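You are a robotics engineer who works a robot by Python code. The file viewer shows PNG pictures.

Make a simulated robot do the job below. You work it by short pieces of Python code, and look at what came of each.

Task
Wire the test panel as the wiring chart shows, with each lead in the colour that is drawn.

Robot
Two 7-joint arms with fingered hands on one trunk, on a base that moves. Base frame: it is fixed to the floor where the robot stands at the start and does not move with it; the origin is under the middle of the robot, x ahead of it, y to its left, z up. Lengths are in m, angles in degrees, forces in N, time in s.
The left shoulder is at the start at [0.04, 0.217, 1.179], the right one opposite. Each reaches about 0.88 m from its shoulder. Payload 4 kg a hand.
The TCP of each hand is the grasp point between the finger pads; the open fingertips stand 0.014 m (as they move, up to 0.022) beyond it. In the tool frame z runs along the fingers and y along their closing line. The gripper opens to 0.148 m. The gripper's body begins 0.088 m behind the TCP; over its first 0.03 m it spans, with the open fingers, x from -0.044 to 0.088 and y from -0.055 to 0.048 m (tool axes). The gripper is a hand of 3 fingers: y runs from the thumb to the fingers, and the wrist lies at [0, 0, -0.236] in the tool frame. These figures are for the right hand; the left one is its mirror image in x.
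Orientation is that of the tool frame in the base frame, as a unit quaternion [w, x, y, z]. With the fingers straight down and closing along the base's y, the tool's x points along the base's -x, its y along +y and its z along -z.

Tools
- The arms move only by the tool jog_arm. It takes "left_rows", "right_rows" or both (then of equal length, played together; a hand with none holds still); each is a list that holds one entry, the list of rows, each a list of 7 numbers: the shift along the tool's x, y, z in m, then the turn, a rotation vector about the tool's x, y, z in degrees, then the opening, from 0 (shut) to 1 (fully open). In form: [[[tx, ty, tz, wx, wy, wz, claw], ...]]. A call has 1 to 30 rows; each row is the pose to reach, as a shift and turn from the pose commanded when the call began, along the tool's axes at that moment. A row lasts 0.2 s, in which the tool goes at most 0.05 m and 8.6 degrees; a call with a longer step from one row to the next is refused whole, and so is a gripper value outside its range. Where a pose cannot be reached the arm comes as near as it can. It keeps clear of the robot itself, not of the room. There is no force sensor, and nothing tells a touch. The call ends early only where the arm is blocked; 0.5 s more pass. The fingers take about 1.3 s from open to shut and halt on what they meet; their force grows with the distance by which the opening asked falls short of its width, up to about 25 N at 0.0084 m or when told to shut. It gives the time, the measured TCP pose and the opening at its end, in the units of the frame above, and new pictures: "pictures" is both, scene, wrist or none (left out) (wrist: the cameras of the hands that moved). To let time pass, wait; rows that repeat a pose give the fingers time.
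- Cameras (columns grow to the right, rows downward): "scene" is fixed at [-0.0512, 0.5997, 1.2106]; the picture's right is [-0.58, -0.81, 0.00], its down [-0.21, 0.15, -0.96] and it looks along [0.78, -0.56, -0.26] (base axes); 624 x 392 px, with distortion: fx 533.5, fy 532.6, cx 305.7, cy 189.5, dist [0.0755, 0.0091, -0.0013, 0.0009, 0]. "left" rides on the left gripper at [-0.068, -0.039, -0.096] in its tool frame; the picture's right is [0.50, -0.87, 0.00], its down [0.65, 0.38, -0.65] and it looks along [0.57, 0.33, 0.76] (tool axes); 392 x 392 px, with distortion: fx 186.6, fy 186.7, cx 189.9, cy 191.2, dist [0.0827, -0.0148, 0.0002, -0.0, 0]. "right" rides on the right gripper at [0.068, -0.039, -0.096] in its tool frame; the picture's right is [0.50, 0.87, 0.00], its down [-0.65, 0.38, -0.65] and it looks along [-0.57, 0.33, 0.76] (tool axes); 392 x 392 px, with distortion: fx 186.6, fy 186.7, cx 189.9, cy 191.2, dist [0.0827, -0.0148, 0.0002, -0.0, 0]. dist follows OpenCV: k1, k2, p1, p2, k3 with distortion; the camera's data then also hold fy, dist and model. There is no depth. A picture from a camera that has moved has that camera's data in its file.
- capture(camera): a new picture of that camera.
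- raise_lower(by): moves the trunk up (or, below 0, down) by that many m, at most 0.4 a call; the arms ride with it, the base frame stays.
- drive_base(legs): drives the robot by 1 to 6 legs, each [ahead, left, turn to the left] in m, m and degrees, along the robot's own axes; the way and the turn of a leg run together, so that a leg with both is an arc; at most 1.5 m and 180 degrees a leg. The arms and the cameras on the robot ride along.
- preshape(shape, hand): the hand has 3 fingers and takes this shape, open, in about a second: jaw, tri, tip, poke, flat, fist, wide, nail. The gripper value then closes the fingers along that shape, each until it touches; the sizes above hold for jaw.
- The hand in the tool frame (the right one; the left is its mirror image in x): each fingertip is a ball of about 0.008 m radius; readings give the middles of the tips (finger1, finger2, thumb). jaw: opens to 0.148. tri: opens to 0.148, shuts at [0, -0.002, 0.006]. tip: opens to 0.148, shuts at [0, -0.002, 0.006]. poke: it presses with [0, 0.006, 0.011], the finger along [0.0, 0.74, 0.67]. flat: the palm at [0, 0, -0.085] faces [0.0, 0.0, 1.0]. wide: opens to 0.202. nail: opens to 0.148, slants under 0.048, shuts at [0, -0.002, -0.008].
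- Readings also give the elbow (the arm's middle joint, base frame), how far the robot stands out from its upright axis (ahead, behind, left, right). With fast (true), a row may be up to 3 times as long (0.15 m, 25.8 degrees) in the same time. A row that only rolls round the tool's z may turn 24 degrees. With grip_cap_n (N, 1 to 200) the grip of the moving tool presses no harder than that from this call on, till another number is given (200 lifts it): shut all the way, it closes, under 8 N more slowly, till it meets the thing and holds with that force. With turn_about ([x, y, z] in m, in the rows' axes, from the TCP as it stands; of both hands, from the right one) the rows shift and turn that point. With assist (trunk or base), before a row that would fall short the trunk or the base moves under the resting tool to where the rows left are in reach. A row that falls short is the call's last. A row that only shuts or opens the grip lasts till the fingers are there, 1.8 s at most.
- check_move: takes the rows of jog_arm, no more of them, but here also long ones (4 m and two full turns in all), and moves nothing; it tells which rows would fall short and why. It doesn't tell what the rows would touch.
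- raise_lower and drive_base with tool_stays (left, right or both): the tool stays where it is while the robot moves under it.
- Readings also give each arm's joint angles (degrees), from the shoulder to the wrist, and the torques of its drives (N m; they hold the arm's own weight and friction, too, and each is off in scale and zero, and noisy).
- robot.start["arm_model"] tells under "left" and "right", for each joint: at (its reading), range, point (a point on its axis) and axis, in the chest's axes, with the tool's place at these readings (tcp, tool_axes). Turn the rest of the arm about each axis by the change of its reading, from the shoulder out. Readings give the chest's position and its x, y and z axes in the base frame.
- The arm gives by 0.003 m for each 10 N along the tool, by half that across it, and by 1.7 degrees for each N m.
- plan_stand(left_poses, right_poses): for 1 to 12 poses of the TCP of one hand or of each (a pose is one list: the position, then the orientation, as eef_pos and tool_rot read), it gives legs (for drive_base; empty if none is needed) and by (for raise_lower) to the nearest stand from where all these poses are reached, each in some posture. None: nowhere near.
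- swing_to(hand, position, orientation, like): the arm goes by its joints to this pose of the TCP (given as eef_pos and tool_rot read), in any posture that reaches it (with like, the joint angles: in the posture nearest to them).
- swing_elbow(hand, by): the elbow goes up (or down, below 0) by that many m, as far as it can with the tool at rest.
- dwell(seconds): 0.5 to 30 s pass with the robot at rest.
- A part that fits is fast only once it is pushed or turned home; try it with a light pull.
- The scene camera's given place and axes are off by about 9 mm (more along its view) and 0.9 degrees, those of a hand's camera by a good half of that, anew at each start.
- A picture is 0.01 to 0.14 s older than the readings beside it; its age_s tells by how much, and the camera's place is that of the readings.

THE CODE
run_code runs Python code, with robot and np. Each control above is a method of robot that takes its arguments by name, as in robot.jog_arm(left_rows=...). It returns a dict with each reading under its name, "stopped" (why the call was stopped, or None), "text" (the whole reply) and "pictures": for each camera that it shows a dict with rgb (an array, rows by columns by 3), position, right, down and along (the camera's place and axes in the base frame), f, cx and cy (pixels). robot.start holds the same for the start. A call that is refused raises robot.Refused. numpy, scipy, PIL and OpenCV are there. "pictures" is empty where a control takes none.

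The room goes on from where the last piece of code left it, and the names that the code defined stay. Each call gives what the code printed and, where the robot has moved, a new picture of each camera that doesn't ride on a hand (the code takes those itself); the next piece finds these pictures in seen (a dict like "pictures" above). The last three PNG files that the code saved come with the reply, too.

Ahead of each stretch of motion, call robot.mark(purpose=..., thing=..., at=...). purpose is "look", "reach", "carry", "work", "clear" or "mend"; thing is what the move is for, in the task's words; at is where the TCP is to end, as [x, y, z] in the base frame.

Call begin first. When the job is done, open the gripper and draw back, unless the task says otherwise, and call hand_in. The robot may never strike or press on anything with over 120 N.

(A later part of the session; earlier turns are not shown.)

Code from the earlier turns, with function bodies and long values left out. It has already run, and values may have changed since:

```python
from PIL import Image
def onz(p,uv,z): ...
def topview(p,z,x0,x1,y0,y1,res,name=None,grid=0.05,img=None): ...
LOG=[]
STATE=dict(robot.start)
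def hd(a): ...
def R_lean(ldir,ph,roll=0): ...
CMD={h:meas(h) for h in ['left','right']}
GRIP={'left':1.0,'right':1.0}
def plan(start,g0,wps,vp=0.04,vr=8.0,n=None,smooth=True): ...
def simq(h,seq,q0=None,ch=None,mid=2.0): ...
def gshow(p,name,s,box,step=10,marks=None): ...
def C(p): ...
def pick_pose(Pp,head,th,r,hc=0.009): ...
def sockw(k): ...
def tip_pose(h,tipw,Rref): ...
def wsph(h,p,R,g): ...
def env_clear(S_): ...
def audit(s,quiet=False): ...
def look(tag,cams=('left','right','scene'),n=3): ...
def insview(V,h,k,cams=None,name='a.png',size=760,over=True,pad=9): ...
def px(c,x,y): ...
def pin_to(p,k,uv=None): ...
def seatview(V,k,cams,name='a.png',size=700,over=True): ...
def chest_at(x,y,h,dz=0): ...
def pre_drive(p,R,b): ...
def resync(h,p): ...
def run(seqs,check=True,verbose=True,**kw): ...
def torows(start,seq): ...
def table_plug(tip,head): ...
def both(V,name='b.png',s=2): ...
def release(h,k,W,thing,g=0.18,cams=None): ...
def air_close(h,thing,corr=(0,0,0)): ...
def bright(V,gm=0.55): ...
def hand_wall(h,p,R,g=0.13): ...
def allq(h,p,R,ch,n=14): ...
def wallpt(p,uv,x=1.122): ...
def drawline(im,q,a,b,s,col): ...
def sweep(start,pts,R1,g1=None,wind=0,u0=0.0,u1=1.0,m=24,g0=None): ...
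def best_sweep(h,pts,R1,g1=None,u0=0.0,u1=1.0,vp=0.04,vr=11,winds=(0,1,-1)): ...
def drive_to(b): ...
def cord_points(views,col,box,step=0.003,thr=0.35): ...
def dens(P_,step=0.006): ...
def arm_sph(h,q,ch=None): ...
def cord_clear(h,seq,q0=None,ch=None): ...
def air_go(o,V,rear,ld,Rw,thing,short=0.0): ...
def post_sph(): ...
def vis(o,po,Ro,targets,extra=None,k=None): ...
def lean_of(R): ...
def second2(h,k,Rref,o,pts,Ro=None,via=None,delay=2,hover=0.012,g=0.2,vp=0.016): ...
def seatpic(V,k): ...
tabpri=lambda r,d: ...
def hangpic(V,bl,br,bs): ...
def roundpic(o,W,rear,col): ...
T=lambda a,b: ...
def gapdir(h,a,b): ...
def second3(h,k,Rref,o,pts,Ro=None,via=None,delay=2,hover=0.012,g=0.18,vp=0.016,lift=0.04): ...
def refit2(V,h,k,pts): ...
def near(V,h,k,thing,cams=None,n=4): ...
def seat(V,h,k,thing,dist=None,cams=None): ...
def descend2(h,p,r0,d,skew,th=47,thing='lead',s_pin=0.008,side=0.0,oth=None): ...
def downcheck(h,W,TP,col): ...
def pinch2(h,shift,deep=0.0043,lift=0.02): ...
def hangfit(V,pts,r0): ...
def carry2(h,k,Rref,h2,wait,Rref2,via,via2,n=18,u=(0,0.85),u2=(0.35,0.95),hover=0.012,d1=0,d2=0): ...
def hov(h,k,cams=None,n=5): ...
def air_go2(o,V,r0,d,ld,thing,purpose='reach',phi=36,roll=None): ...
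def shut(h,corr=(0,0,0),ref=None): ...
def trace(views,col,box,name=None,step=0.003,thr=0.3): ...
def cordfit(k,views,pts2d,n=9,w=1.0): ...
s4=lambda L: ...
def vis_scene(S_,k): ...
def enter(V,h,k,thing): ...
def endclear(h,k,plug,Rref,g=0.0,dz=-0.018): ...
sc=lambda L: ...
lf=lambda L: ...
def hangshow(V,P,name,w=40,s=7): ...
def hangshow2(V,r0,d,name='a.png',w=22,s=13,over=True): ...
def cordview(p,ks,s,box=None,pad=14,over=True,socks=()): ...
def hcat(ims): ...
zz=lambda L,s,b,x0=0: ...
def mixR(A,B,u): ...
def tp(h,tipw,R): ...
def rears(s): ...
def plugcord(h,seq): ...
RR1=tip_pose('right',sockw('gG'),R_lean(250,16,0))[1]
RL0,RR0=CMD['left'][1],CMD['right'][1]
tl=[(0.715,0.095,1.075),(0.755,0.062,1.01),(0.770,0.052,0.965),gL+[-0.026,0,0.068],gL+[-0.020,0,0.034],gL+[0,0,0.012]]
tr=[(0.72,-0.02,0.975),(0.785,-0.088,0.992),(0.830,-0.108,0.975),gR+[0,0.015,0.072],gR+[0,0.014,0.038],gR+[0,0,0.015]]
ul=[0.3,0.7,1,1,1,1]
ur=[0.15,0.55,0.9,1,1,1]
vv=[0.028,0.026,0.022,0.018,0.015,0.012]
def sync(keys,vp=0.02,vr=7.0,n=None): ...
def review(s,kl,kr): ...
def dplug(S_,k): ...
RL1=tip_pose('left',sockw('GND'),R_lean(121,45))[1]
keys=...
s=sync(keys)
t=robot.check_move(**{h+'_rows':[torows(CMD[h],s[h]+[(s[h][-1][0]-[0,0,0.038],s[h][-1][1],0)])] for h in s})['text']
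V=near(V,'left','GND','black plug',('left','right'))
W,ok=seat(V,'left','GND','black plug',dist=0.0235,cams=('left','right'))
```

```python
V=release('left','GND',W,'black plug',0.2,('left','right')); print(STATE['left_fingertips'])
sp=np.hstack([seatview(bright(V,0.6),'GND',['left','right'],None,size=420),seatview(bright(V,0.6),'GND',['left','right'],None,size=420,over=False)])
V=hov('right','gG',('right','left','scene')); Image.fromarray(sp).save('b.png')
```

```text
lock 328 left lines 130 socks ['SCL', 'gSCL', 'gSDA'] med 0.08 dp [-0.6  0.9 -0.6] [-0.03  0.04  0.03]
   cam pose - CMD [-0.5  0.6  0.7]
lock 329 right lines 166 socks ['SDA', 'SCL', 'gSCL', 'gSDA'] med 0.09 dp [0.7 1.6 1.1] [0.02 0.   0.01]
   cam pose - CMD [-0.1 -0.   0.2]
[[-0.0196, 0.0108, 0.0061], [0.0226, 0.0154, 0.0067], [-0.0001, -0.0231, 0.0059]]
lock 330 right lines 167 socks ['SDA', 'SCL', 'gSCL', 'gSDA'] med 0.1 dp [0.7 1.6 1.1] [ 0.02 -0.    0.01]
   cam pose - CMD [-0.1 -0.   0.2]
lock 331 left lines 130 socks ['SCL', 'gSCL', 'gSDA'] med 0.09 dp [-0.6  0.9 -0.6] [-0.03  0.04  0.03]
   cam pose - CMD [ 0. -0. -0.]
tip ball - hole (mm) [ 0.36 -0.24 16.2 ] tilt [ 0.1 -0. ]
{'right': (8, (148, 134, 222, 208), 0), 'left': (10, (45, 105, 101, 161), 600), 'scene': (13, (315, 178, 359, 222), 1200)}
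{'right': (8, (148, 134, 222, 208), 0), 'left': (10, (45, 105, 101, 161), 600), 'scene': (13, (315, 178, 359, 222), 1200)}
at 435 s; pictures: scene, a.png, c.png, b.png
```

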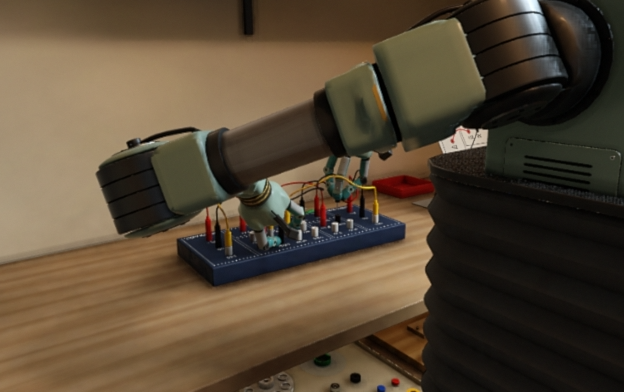

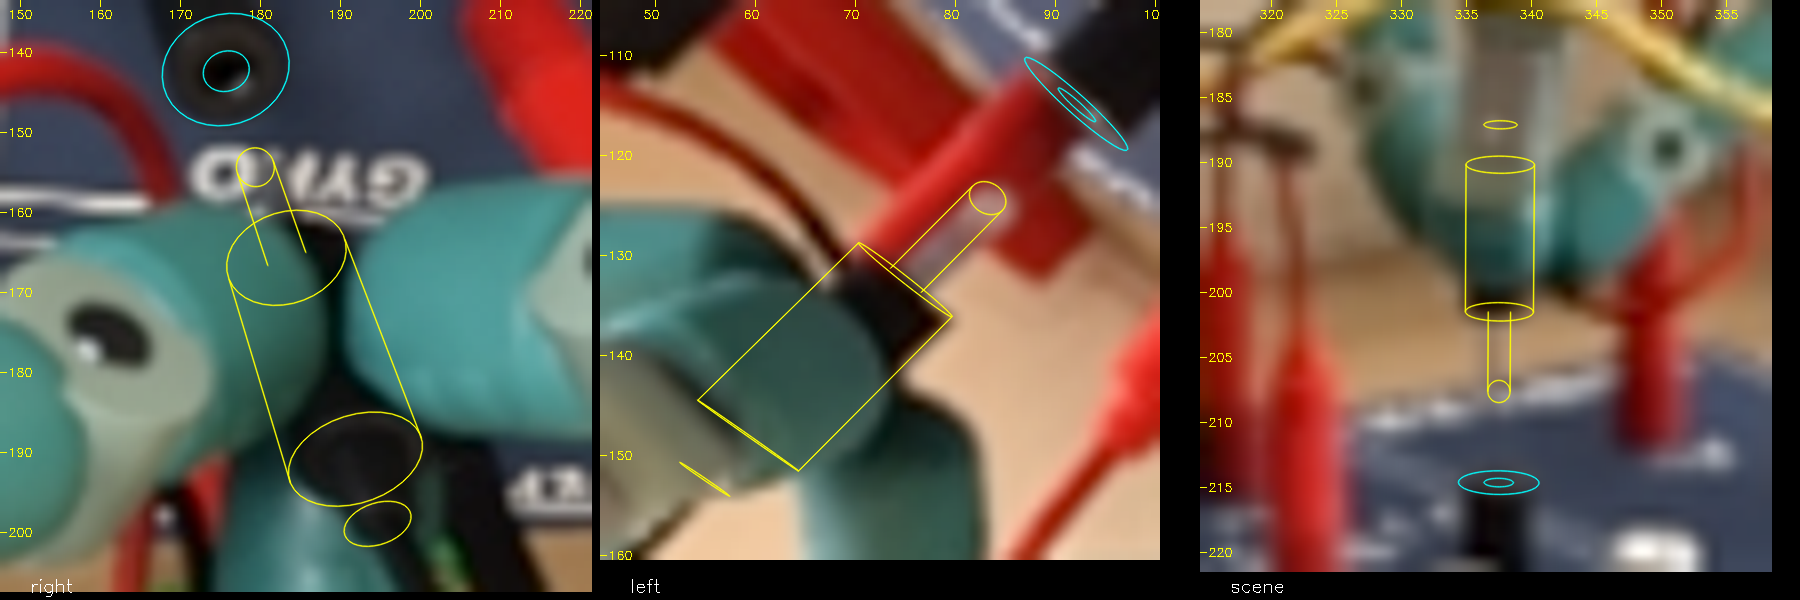

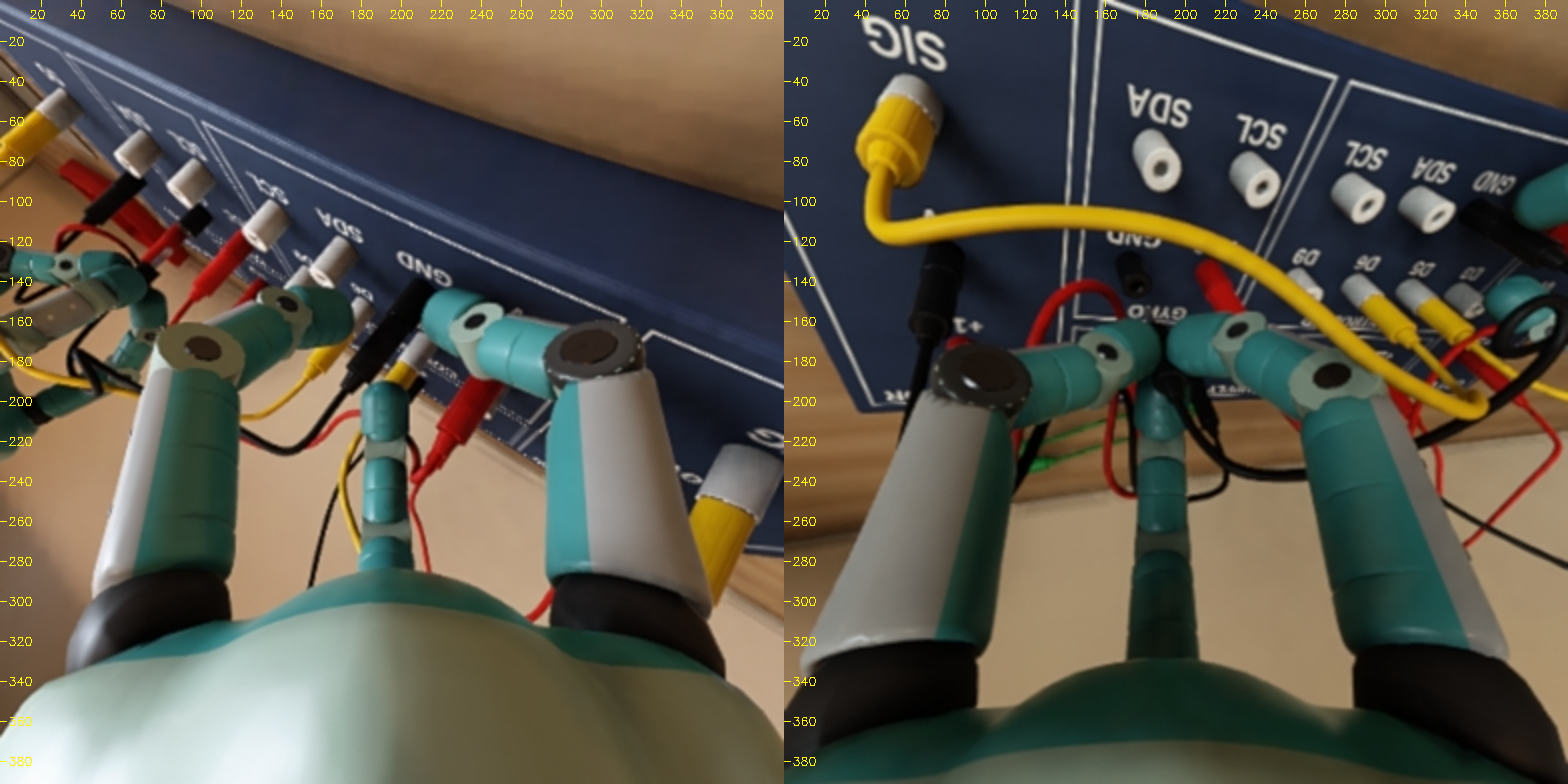

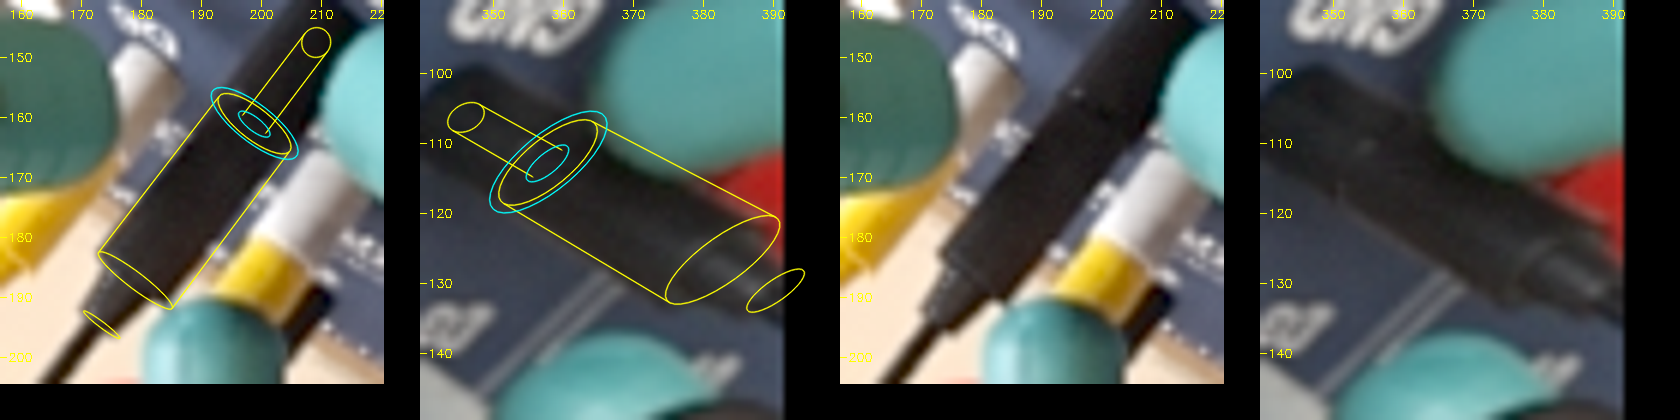

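```python
resync('right',V['right'])
for z in (0.890,0.895,0.90):
    print(z,[ (np.ravel(onz(C(V['right']),px('right',*uv),z))-sockw('gG'))[:2].round(4).tolist() for uv in ((165,195),(130,110),(40,70))])
pin_to(V['right'],'gG',np.array(px('right',224,71)))
refit2(V,'right','gG',{'right':{'rear':(357,455)},'left':{'tip':(992,205),'front':(906,285)},'scene':{'front':(1497,310),'axis':(1497,360)}})
insview(bright(V,0.75),'right','gG',['right','left','scene'],size=600); insview(bright(V,0.6),'right','gG',['right','left','scene'],'b.png',size=600,over=False)
```

```text
0.89 [[-0.0087, -0.0132], [-0.0173, -0.017], [-0.0207, -0.0243]]
0.895 [[-0.0126, -0.0145], [-0.0207, -0.0181], [-0.024, -0.0251]]
0.9 [[-0.0164, -0.0157], [-0.0242, -0.0192], [-0.0273, -0.0258]]
right socket residual [ 0. -0.]
rear [ 0.1  2.2 -4.8] d [-0.028 -0.258  0.966] phi 15.0 tipball [-1.1 -8.2 34.1] sd 1.78 res [ 0.2  0.2 -0.  -0.2  0.1 -0.3 -0.2 -0.  -0.5  0.3 -0.9 -0.5  0.4  0.1  0.4 -0.1 -0.2]
tip ball - hole (mm) [ 0.93  0.44 16.49] tilt [2.  0.7]
{'right': (8, (148, 133, 222, 207), 0), 'left': (10, (44, 105, 100, 161), 600), 'scene': (13, (315, 178, 359, 222), 1200)}
{'right': (8, (148, 133, 222, 207), 0), 'left': (10, (44, 105, 100, 161), 600), 'scene': (13, (315, 178, 359, 222), 1200)}
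at 435 s; pictures: a.png, b.png
```

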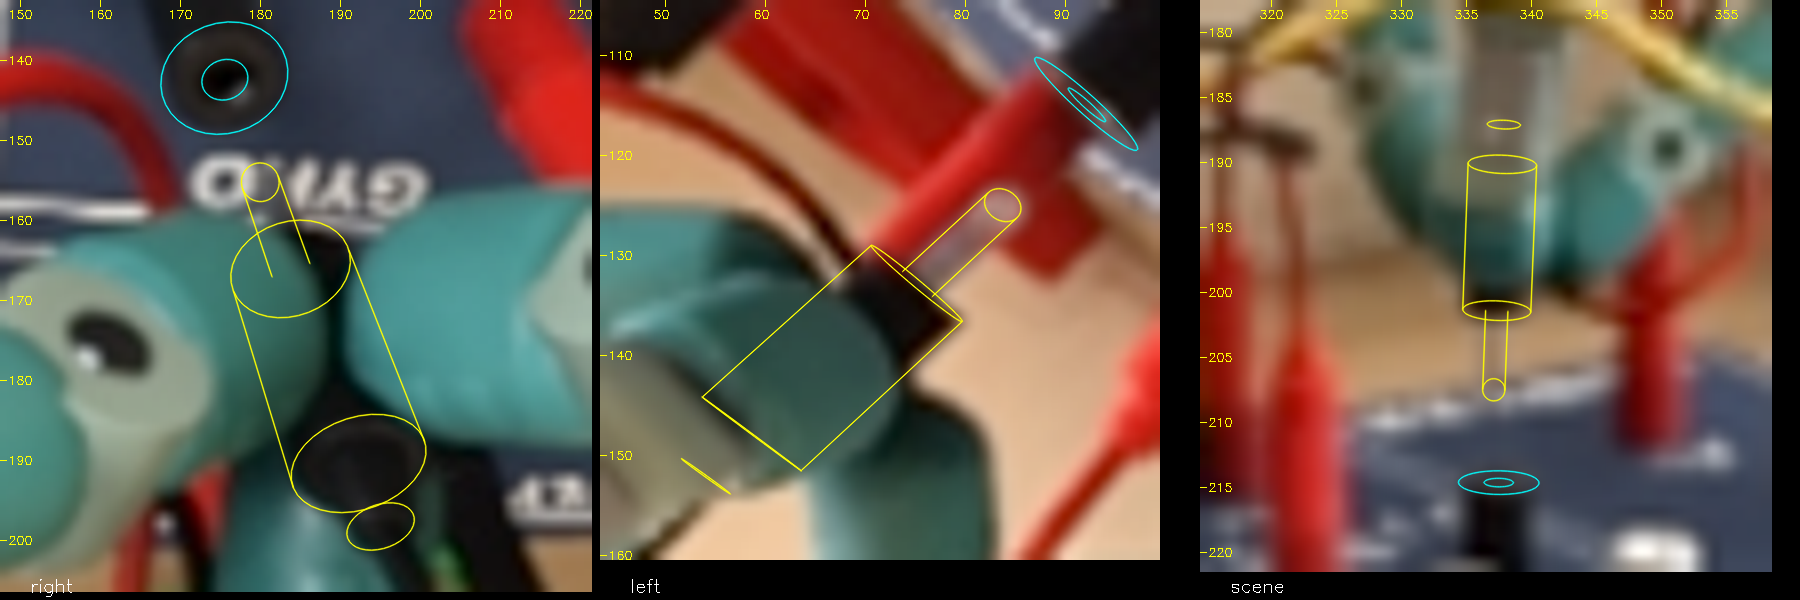

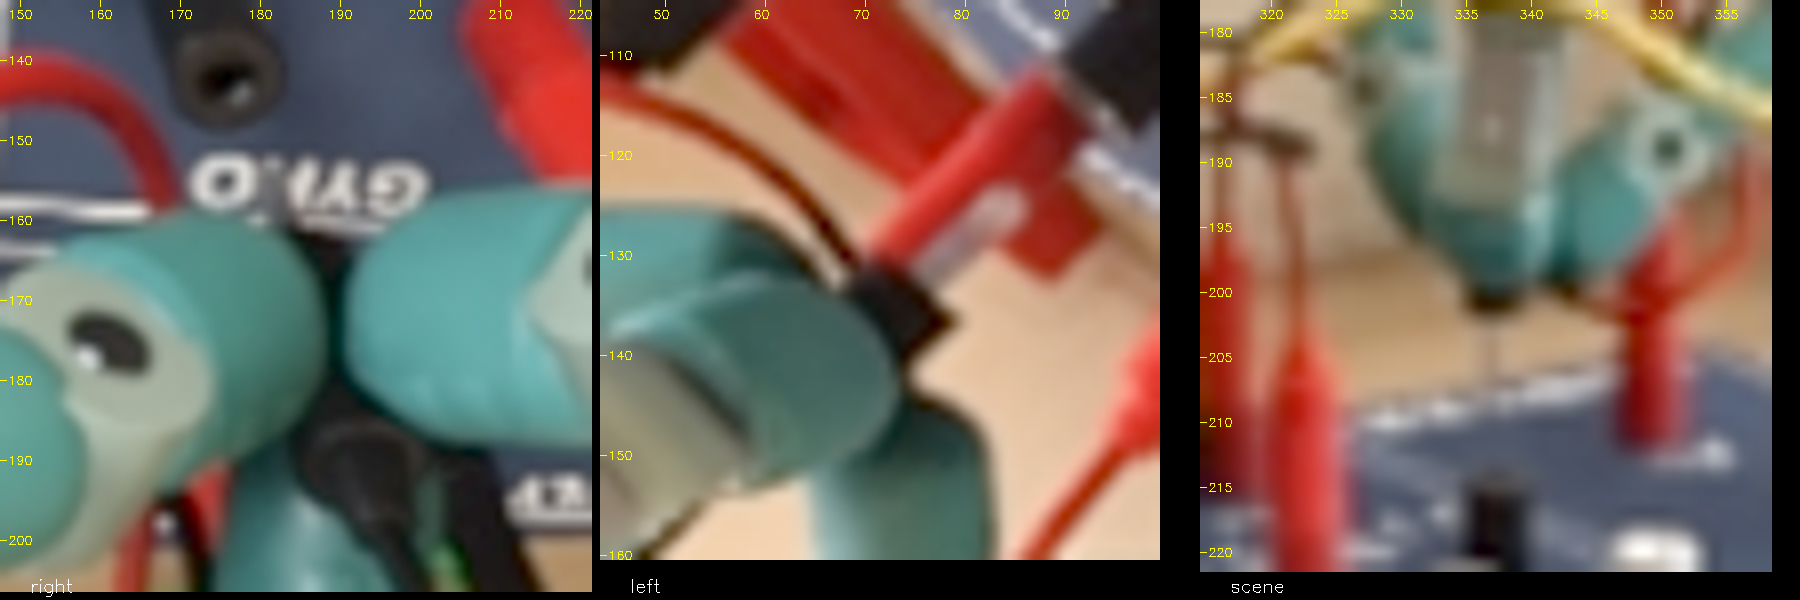

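```python
refit2(V,'right','gG',{'right':{'rear':(357,463),'tip':(258,181)},'left':{'tip':(1003,206),'front':(915,289)},'scene':{'front':(1495,308),'axis':(1494,360)}})
V=near(V,'right','gG','black plug',('right','left'))
```

```text
rear [ 0.1  2.2 -4.7] d [-0.032 -0.258  0.966] phi 15.1 tipball [-1.2 -8.2 34.1] sd 0.32 res [ 0.3  0.1  0.2  0.4 -0.2 -0.4  0.3 -1.   0.1  0.2 -0.   0.3 -0.9 -0.1 -0.  -0.   0.  -0.   0. ]
tip ball - hole (mm) [ 1.03  0.38 16.47] tilt [2.2 0.6]
lock 333 right lines 159 socks ['SDA', 'SCL', 'gSCL', 'gSDA'] med 0.11 dp [-0.1  1.7  0.1] [-0.08  0.03 -0.1 ]
   cam pose - CMD [-0.2  0.3 -0. ]
lock 334 left lines 130 socks ['SCL', 'gSCL', 'gSDA'] med 0.07 dp [-0.6  0.9 -0.6] [-0.03  0.05  0.02]
   cam pose - CMD [0.1 0.1 0. ]
tip ball - hole (mm) [0.03 0.04 3.5 ] tilt [ 0.3 -0.2]
   tq [27.67, -0.53, 5.24, -1.9, -0.05, -0.26, 0.2]
{'right': (10, (155, 144, 219, 208), 0), 'left': (14, (53, 105, 101, 153), 700), 'scene': (13, (315, 178, 359, 222), 1200)}
{'right': (10, (155, 144, 219, 208), 0), 'left': (14, (53, 105, 101, 153), 700), 'scene': (13, (315, 178, 359, 222), 1200)}
at 436 s; pictures: scene, b.png, a.png
```

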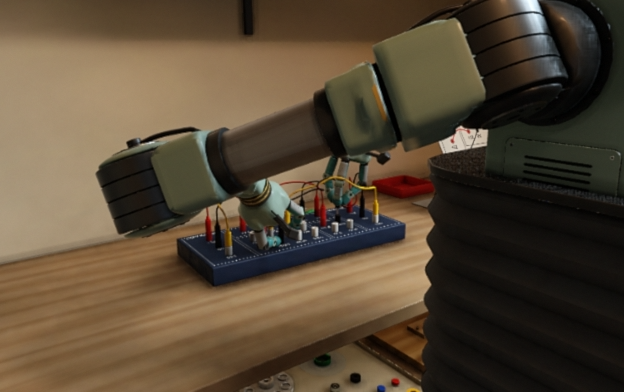

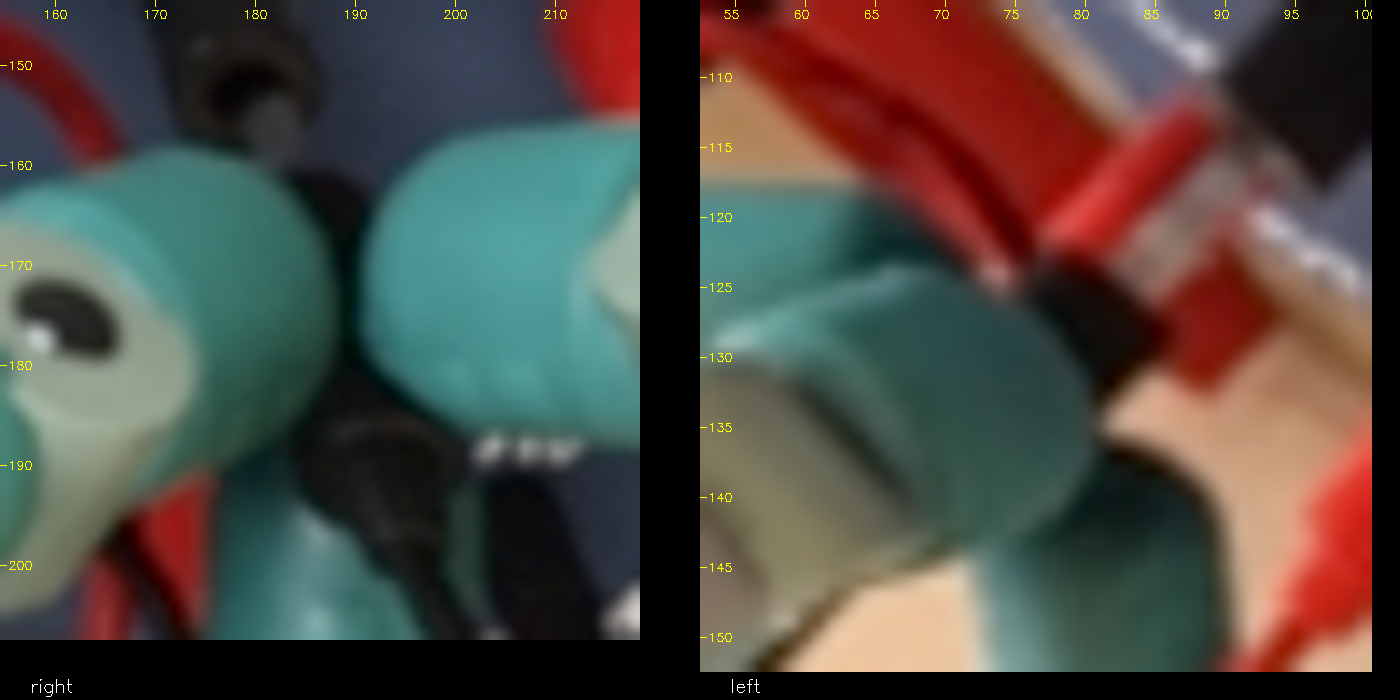

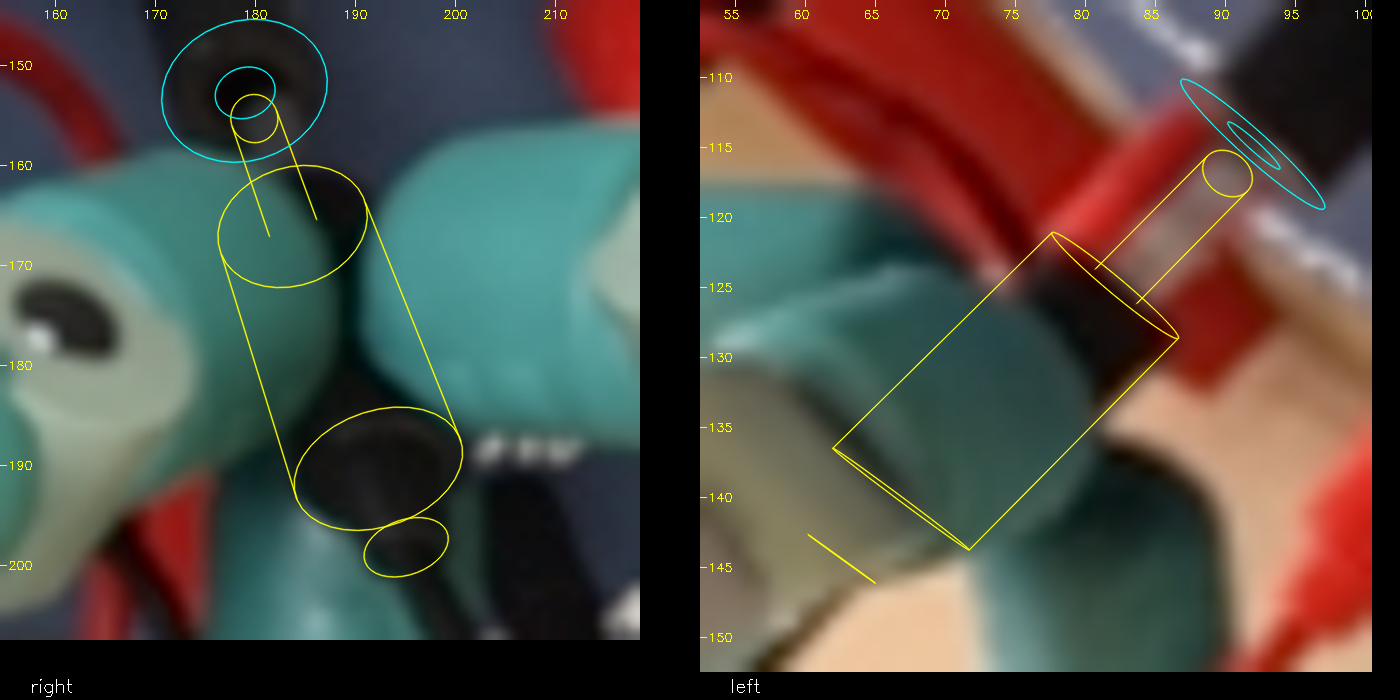

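```python
W,ok=seat(V,'right','gG','black plug',cams=('right','left')); print(ok)
```

```text
tip ball - hole (mm) [0.03 0.04 3.5 ] tilt [ 0.3 -0.2]
lock 335 right lines 147 socks ['SDA', 'SCL', 'gSDA'] med 0.09 dp [0.5 1.2 0.7] [-0.1  -0.02 -0.07]
   cam pose - CMD [ 0.2 -0.1  1.5]
tip ball - hole (mm) [ 0.47 -0.43 -2.49] tilt [ 0.4 -0.2]
   tips [[0.0104, 0.0051, 0.0028], [-0.0103, 0.005, 0.0028], [0.0001, -0.0094, 0.0031]] tq [24.36, -2.03, 5.16, -1.93, 0.08, -0.3, 0.22]
lock 336 right lines 131 socks ['SDA', 'SCL', 'gSDA'] med 0.1 dp [-0.3  1.   0. ] [-0.    0.07  0.  ]
   cam pose - CMD [ 0.4 -0.1 10.1]
lock 337 left lines 129 socks ['SCL', 'gSCL', 'gSDA'] med 0.07 dp [-0.4  0.4  0.3] [ 0.05  0.01 -0.06]
   cam pose - CMD [-0.9 -0.2  0.8]
tip ball - hole (mm) [  0.91  -0.35 -15.4 ] tilt [ 0.7 -0. ]
   tips [[0.0104, 0.0051, 0.0028], [-0.01, 0.006, 0.0026], [0.0001, -0.0084, 0.0034]] tq [13.75, -1.8, 1.25, -0.17, -0.65, -0.27, 0.17]
{'right': (9, (156, 146, 218, 208), 0), 'left': (13, (66, 98, 110, 142), 600), 'scene': (13, (315, 178, 359, 222), 1200)}
give [ 0.4 -0.1 10.1]
True
at 439 s; pictures: scene, a.png
```

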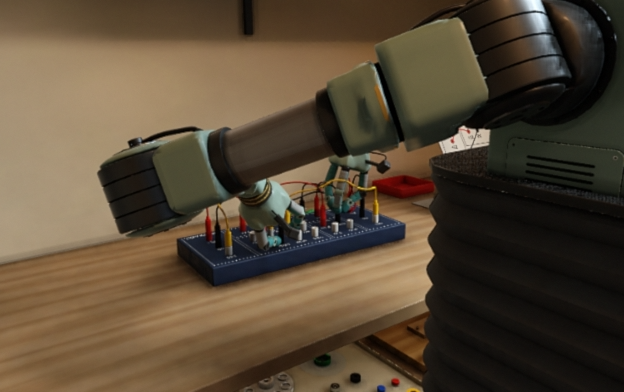

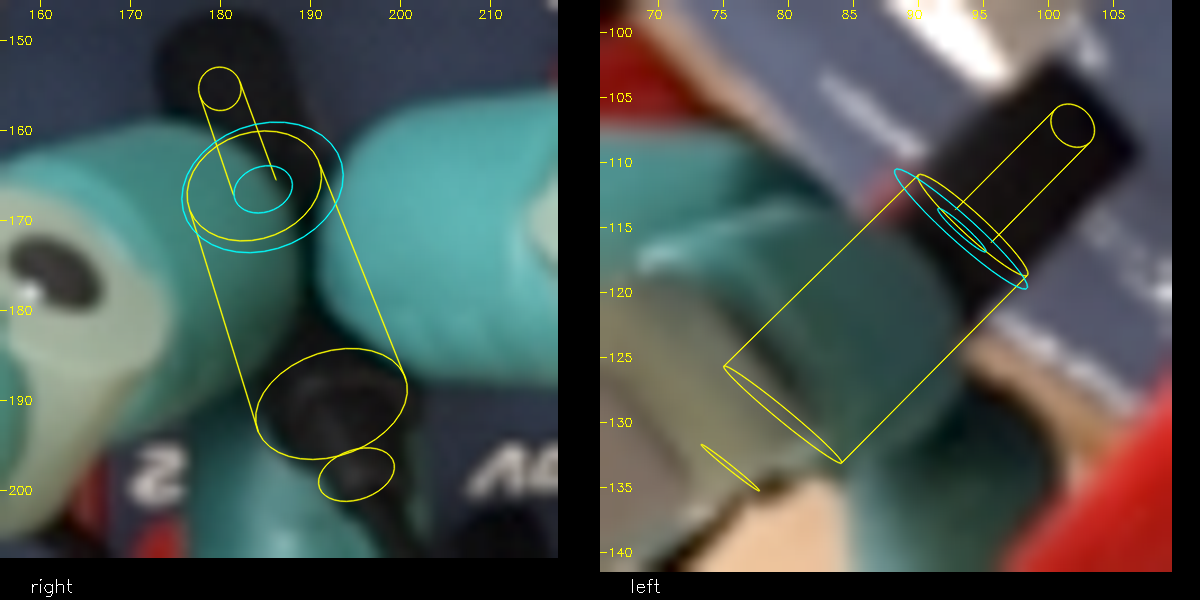

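```python
V=release('right','gG',W,'black plug',0.2,('right','left','scene')); B=bright(V,0.6)
Image.fromarray(np.vstack([seatview(B,'gG',list(V),None,size=420),seatview(B,'gG',list(V),None,size=420,over=False)])).save('a.png'); both(bright(V,0.8),'c.png'); print(STATE['right_fingertips'])
```

```text
lock 338 right lines 143 socks ['SDA', 'SCL', 'gSDA'] med 0.13 dp [-0.8  0.5 -0.5] [-0.01  0.01  0.05]
   cam pose - CMD [-0.  -0.3  0.2]
lock 339 left lines 129 socks ['SCL', 'gSCL', 'gSDA'] med 0.07 dp [0.4 0.3 0.4] [-0.05  0.02  0.  ]
   cam pose - CMD [0.1 0.2 0.2]
[[0.0198, 0.0119, 0.0064], [-0.0192, 0.0116, 0.0055], [-0.0001, -0.023, 0.0052]]
at 441 s; pictures: scene, seat.png, a.png, c.png
```

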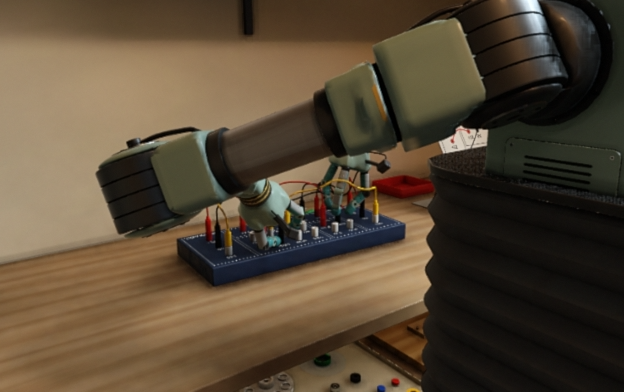

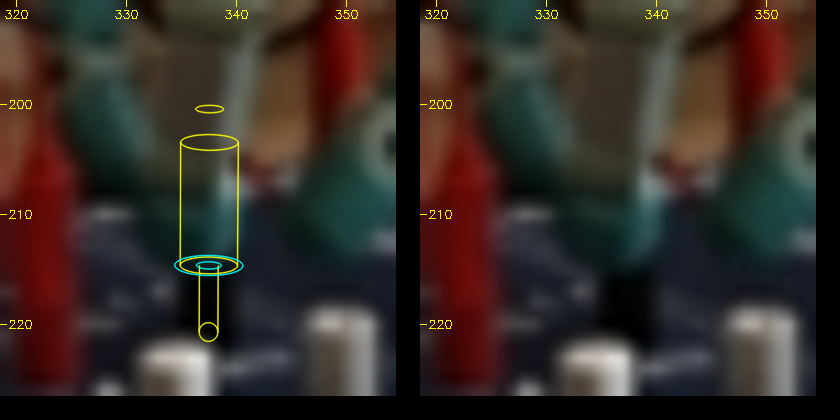

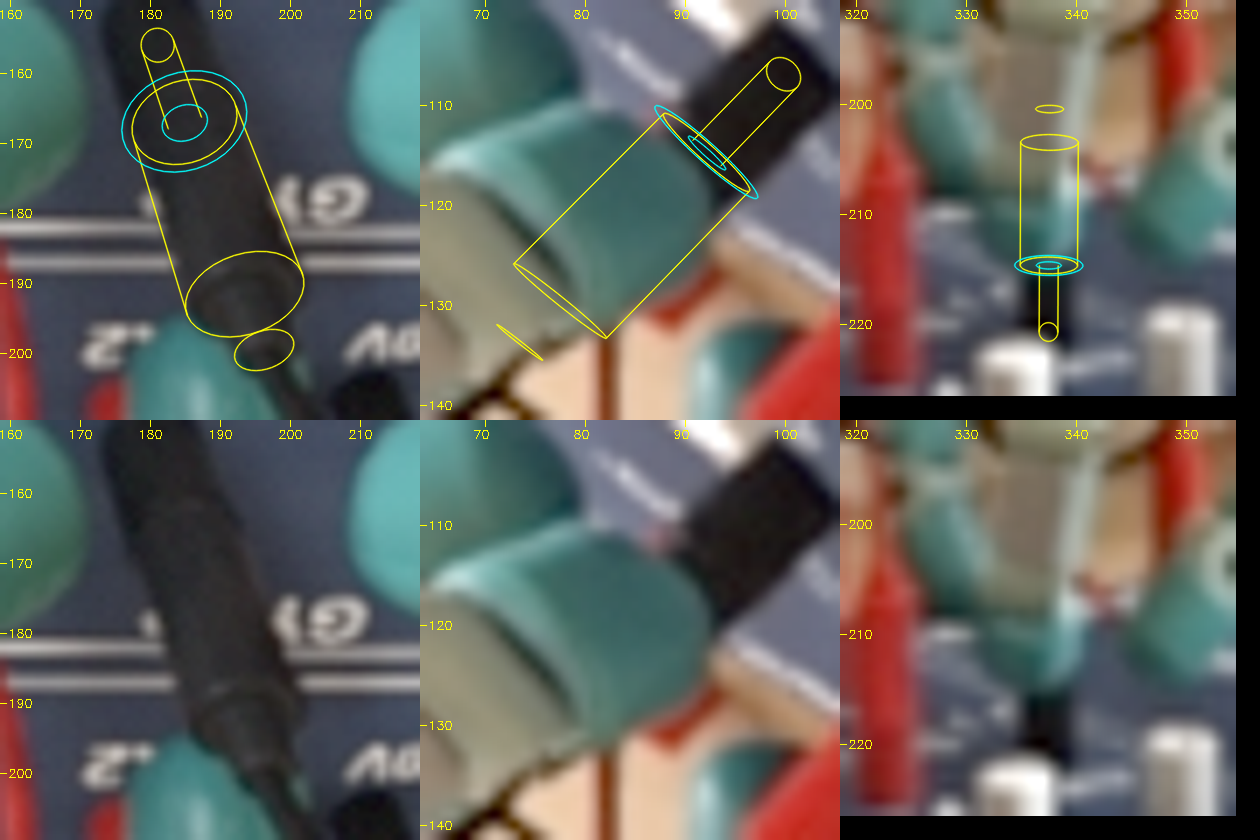

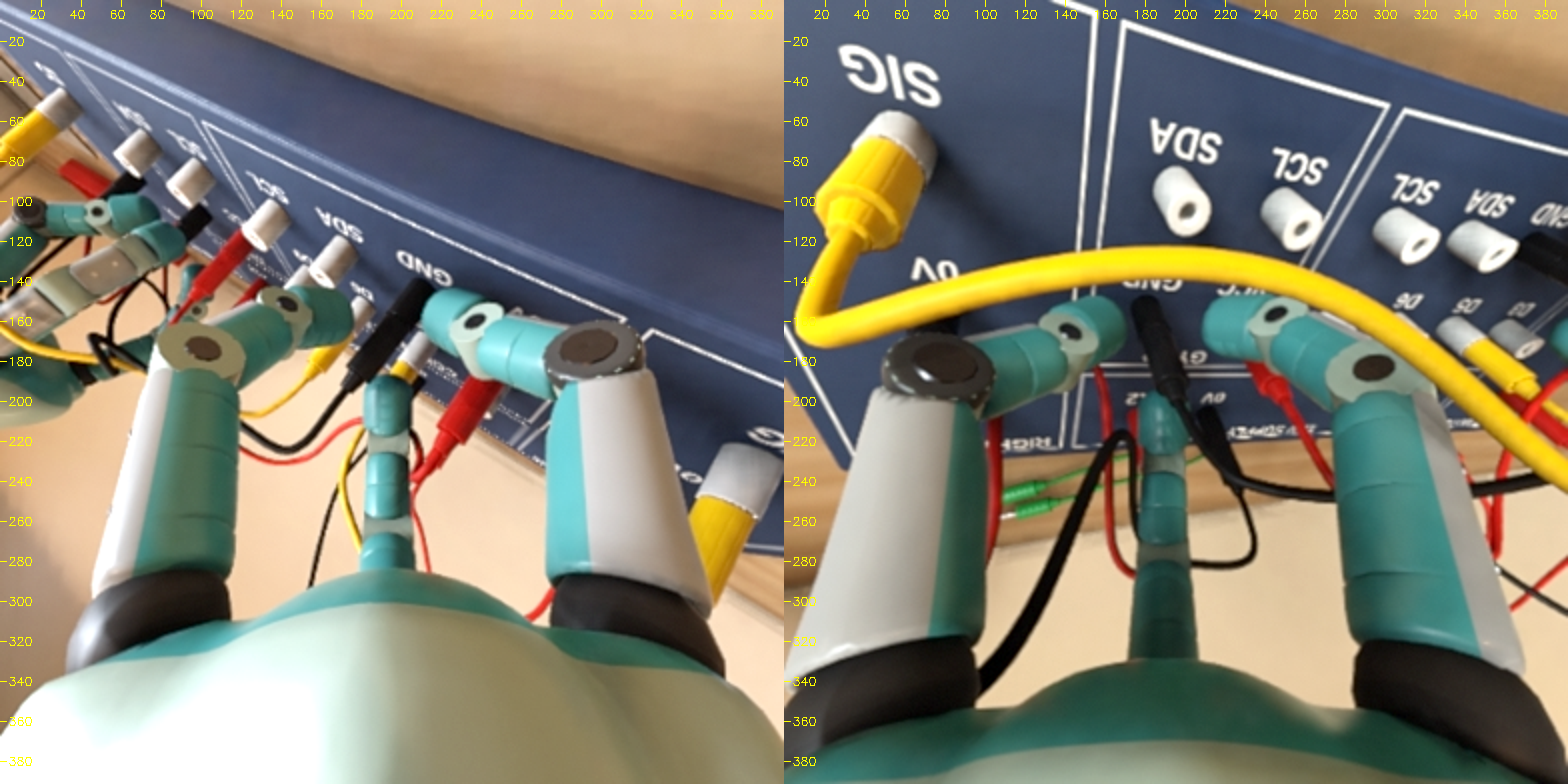

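```python
byid={p['id']:p for p in LOG}
Image.fromarray(np.hstack([topview(C(byid[i]),0.805,0.94,1.13,-0.27,0.02,0.0004,grid=0.02) for i in (4,314)])).save('a.png')
TPg=table_plug((1.033,-0.214),-77)
for sk in (10,0):
  pg,Rg=pick_pose(TPg[0]+0.008*TPg[1],-77+sk,47,0.0178,0.009)
  print('env',env_clear(wsph('left',pg,Rg,0.12)))
  for b in ((0.225,-0.154,-44.5),(0.225,-0.10,-44.5),(0.225,-0.154,-55),(0.225,-0.06,-55)):
    ch=chest_at(*b); Q=allq('left',pg,Rg,ch,8); print(sk,b,Q)
    if Q: cord_clear('left',[(pg,Rg,0.12)],Q[0],ch)
```

```text
env {'tab': 0.0016, 'wall': 0.0242, 'panel': 0.0236}
10 (0.225, -0.154, -44.5) [array([ 52.,  67., -71.,  61., -63.,  39., -69.]), array([  91.,   61., -143.,   61., -152.,  -31.,   85.]), array([ 34.,  61., -34.,  61., -92.,  53., -64.])]
left cords {'redL': (0.066, 0, 34), 'blkL': (0.002, 0, 35), 'redR': (0.046, 0, 27), 'blkR': (0.042, 0, 29), 'yelL': (0.051, 0, 36), 'yelR': (0.058, 0, 35), 'redM': (0.023, 0, 36)}
10 (0.225, -0.1, -44.5) [array([  33.,   44.,   -7.,   60., -127.,   71.,  -66.]), array([ 54.,  61., -69.,  60., -74.,  39., -59.])]
left cords {'redL': (0.052, 0, 35), 'blkL': (-0.005, 0, 35), 'redR': (0.046, 0, 27), 'blkR': (0.042, 0, 29), 'yelL': (0.017, 0, 36), 'yelR': (0.024, 0, 36), 'redM': (-0.018, 0, 37)}
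10 (0.225, -0.154, -55) [array([  4.,  75., -20.,  68., -68.,  39., -67.]), array([  94.,   79., -143.,   68., -160.,  -28.,   85.]), array([ 39.,  82., -72.,  68., -35.,  30., -82.])]
left cords {'redL': (0.066, 0, 34), 'blkL': (0.001, 0, 35), 'redR': (0.046, 0, 27), 'blkR': (0.042, 0, 29), 'yelL': (0.05, 0, 36), 'yelR': (0.058, 0, 35), 'redM': (0.024, 0, 36)}
10 (0.225, -0.06, -55) [array([ 39.,  72., -58.,  67., -72.,  32., -51.]), array([ 56.,  74., -84.,  67., -54.,  25., -59.]), array([ 22.,  65., -25.,  67., -97.,  46., -49.]), array([  93.,   68., -143.,   67., -154.,  -21.,   83.])]
left cords {'redL': (0.062, 0, 35), 'blkL': (-0.006, 0, 35), 'redR': (0.046, 0, 27), 'blkR': (0.042, 0, 29), 'yelL': (0.043, 0, 36), 'yelR': (0.066, 0, 35), 'redM': (0.04, 0, 36)}
env {'tab': 0.0016, 'wall': 0.0124, 'panel': 0.0285}
0 (0.225, -0.154, -44.5) [array([ 45.,  59., -47.,  47., -80.,  63., -88.]), array([ 59.,  63., -81.,  47., -51.,  53., -94.]), array([ 61.,  63., -84.,  47., 160., -53., 113.])]
left cords {'redL': (0.059, 0, 35), 'blkL': (-0.0, 0, 36), 'redR': (0.06, 0, 27), 'blkR': (0.059, 0, 27), 'yelL': (0.046, 0, 37), 'yelR': (0.054, 0, 36), 'redM': (0.012, 0, 37)}
0 (0.225, -0.1, -44.5) [array([ 56.,  57., -68.,  47., -67.,  54., -84.]), array([  84.,   54., -135.,   47., -157.,  -45.,   93.])]
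left cords {'redL': (0.057, 0, 35), 'blkL': (-0.004, 0, 36), 'redR': (0.06, 0, 27), 'blkR': (0.059, 0, 27), 'yelL': (0.046, 0, 37), 'yelR': (0.066, 0, 36), 'redM': (0.029, 0, 37)}
0 (0.225, -0.154, -55) [array([ 38.,  78., -65.,  56., -40.,  48., -97.]), array([  63.,   79., -102.,   56.,  -21.,   46., -106.]), array([  88.,   75., -142.,   56., -153.,  -46.,   84.]), array([ 10.,  63.,   2.,  56., -97.,  70., -85.])]
left cords {'redL': (0.066, 0, 34), 'blkL': (0.011, 0, 35), 'redR': (0.06, 0, 27), 'blkR': (0.059, 0, 27), 'yelL': (0.066, 0, 36), 'yelR': (0.078, 0, 36), 'redM': (0.042, 0, 37)}
0 (0.225, -0.06, -55) [array([ 60.,  71., -88.,  56., -40.,  40., -86.]), array([ 37.,  67., -46.,  56., -72.,  50., -75.])]
left cords {'redL': (0.061, 0, 35), 'blkL': (0.002, 0, 36), 'redR': (0.06, 0, 27), 'blkR': (0.059, 0, 27), 'yelL': (0.057, 0, 36), 'yelR': (0.084, 0, 35), 'redM': (0.057, 0, 36)}
at 441 s; pictures: a.png
```

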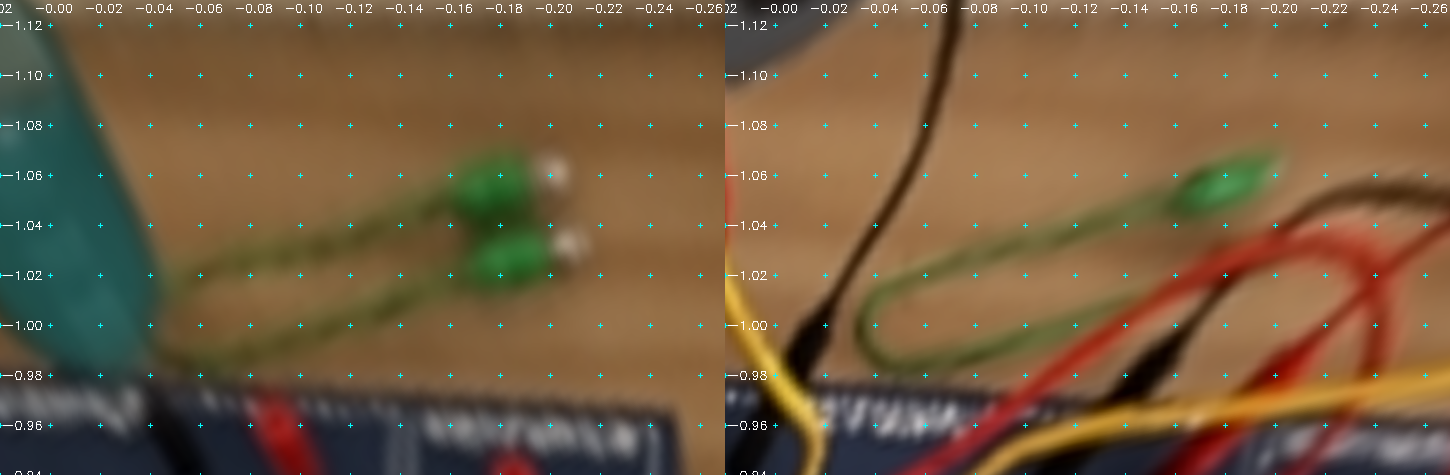

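```python
p0,R0=CMD['left']; print(lean_of(R0))
for az,run_,up in ((126,0.018,0.016),(150,0.012,0.028),(170,0.012,0.028),(150,0.008,0.03),(126,0.0,0.03),(140,0.014,0.03)):
    P_=[p0+u*(run_*hd(az)+[0,0,up]) for u in np.linspace(0,1,7)]
    print(az,run_,up,[min(dplug(wsph('left',p,R0,0.2),k)[0] for p in P_) for k in ('5V','GND')])
B2=(0.225,-0.154,-45)
pg,Rg=pick_pose(TPg[0]+0.008*TPg[1],-77+10,47,0.0178,0.009); ppre=pg-0.035*TPg[1]+[0,0,0.045]
pL,RL=pre_drive(np.array([0.86,-0.20,1.07]),Rg,B2); print(pL,lean_of(RL))
a1=p0+0.008*hd(160)+[0,0,0.03]
wl=best_sweep('left',[a1,a1+0.045*hd(160)+[0,0,0.045],[0.70,0.16,1.03],pL],RL,0.15,0.22,1.0)
p1,R1=CMD['right']; RR=R_lean(278,36,0)
wr=best_sweep('right',[p1+0.003*hd(lean_of(R1))+[0,0,0.04],p1+[-0.006,-0.012,0.115],[0.76,-0.15,1.03],[0.62,-0.17,1.0]],RR,0.3,0.35,1.0)
s={'left':plan(CMD['left'],GRIP['left'],wl,vp=0.022,vr=11),'right':plan(CMD['right'],GRIP['right'],wr,vp=0.018,vr=11)}
audit(s)
for h in s: cord_clear(h,s[h]); print(len(s[h]))
print([dplug(wsph('left',*x),'5V')[0] for x in s['left'][:6]],[dplug(wsph('left',*x),'GND')[0] for x in s['left'][:6]])
Q,_=simq('left',s['left']); print(Q[::3].round(0))
ch=chest_at(*B2); st=(np.array([0.86,-0.20,1.07]),Rg); s2=plan(st,0.15,[([0.99,-0.17,1.0],Rg,0.15),(ppre,Rg,0.15),(pg,Rg,0.1)]); Q2,w=simq('left',s2,Q[-1],ch); print(Q2[-1].round(0),w); cord_clear('left',s2,Q[-1],ch)
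```

```text
126.59642433914628
126 0.018 0.016 [5.2, 3.1]
150 0.012 0.028 [5.7, 2.5]
170 0.012 0.028 [5.7, 1.9]
150 0.008 0.03 [5.7, 2.8]
126 0.0 0.03 [5.7, 3.2]
140 0.014 0.03 [5.7, 2.8]
[0.6981 0.3564 1.07  ] 158.20000000000002
left roll 150 ik 0.0
right roll -27 ik 0.0
rows 21 hand-hand 0.122 at 0 tcp sep max 0.537
  left env (0.0014, 'GND', 0) ik 0.0 [  61.   91.  -54.  119. -108.   57.   -7.]
  right env (0.0065, 'gG', 0) ik 0.0 [ 83.  53. -83. 120. -93.  75. 123.]
left cords {'redL': (0.085, 0, 3), 'blkL': (0.059, 1, 6), 'redR': (0.167, 0, 10), 'blkR': (0.156, 0, 0), 'yelL': (0.022, 0, 3), 'yelR': (0.051, 0, 0), 'redM': (-0.004, 2, 1)}
21
right cords {'redL': (0.191, 0, 12), 'blkL': (0.151, 0, 12), 'redR': (-0.007, 0, 14), 'blkR': (-0.033, 0, 27), 'yelL': (0.143, 0, 3), 'yelR': (-0.008, 2, 5), 'redM': (0.021, 0, 1)}
21
[7.1, 12.7, 24.7, 41.8, 59.0, 74.0] [3.7, 11.8, 28.3, 46.9, 66.8, 87.3]
[[  58.   46.  -72.  102. -125.   49.  158.]
 [  53.   49.  -58.  113. -130.   63.  157.]
 [  53.   56.  -53.  122. -131.   69.  140.]
 [  58.   65.  -53.  129. -128.   70.  114.]
 [  62.   74.  -56.  129. -123.   66.   82.]
 [  63.   82.  -57.  126. -116.   61.   47.]
 [  62.   89.  -56.  122. -110.   58.   10.]]
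[ 43.  66. -56.  61. -74.  43. -66.] 0.000995413472274662
left cords {'redL': (0.065, 10, 34), 'blkL': (-0.001, 10, 35), 'redR': (0.036, 6, 6), 'blkR': (0.038, 8, 27), 'yelL': (0.045, 10, 36), 'yelR': (0.054, 10, 35), 'redM': (0.018, 10, 36)}
at 441 s; pictures: none, as the robot has not moved
```

```python
robot.mark(purpose='clear',thing='black lead',at=list(pL))
run(s)
V=look('predrive',('left','right','scene'),n=3)
Image.fromarray(np.hstack([gshow(bright(V)['right'],None,2,(0,0,392,392),step=20),gshow(V['scene'],None,5,(190,130,400,286))])).save('a.png')
```

```text
left t 445.8 pos [0.6978 0.3547 1.0708] err mm [-0.3 -1.7  0.8] deg [-0.3  0.1  0.1] gap 0.0234 
   q [83.5, 91.5, -76.3, 119.4, -107.8, 57.5, -6.9] tips [[-0.0161, 0.0088, 0.0061], [0.0164, 0.0096, 0.0055], [0.0002, -0.0191, 0.0054]]
right t 445.8 pos [ 0.6204 -0.1689  1.0004] err mm [0.4 1.1 0.4] deg [ 0.2 -0.2 -0.2] gap 0.0417 
   q [108.6, 50.8, -115.8, 120.5, -74.2, 52.8, 121.6] tips [[0.0259, 0.0147, 0.0059], [-0.0268, 0.0147, 0.0059], [0.0, -0.0297, 0.0057]]
lock 341 left lines 122 socks ['gSDA'] med 0.1 dp [0.5 0.3 0.1] [-0.01 -0.03  0.05]
   cam pose - CMD [-0.9  0.6  0.6]
lock 342 right lines 51 socks ['SDA', 'SCL'] med 0.21 dp [-0.6  0.4 -0.3] [0.01 0.05 0.06]
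   cam pose - CMD [ 0.6  0.9 -0.6]
Traceback (most recent call last):
  File "code249", line 4, in <module>
    Image.fromarray(np.hstack([gshow(bright(V)['right'],None,2,(0,0,392,392),step=20),gshow(V['scene'],None,5,(190,130,400,286))])).save('a.png')
                    ~~~~~~~~~^^^^^^^^^^^^^^^^^^^^^^^^^^^^^^^^^^^^^^^^^^^^^^^^^^^^^^^^^^^^^^^^^^^^^^^^^^^^^^^^^^^^^^^^^^^^^^^^^^^^^
ValueError: all the input array dimensions except for the concatenation axis must match exactly, but along dimension 0, the array at index 0 has size 784 and the array at index 1 has size 780
at 446 s; pictures: scene
```

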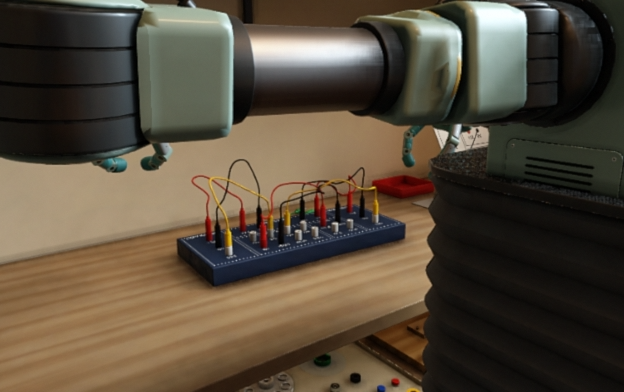

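```python
VP=V
gshow(bright(V,0.8)['scene'],'a.png',8,(190,140,400,270),step=10); both(bright(V,0.8),'b.png')
```

```text
at 446 s; pictures: a.png, b.png
```

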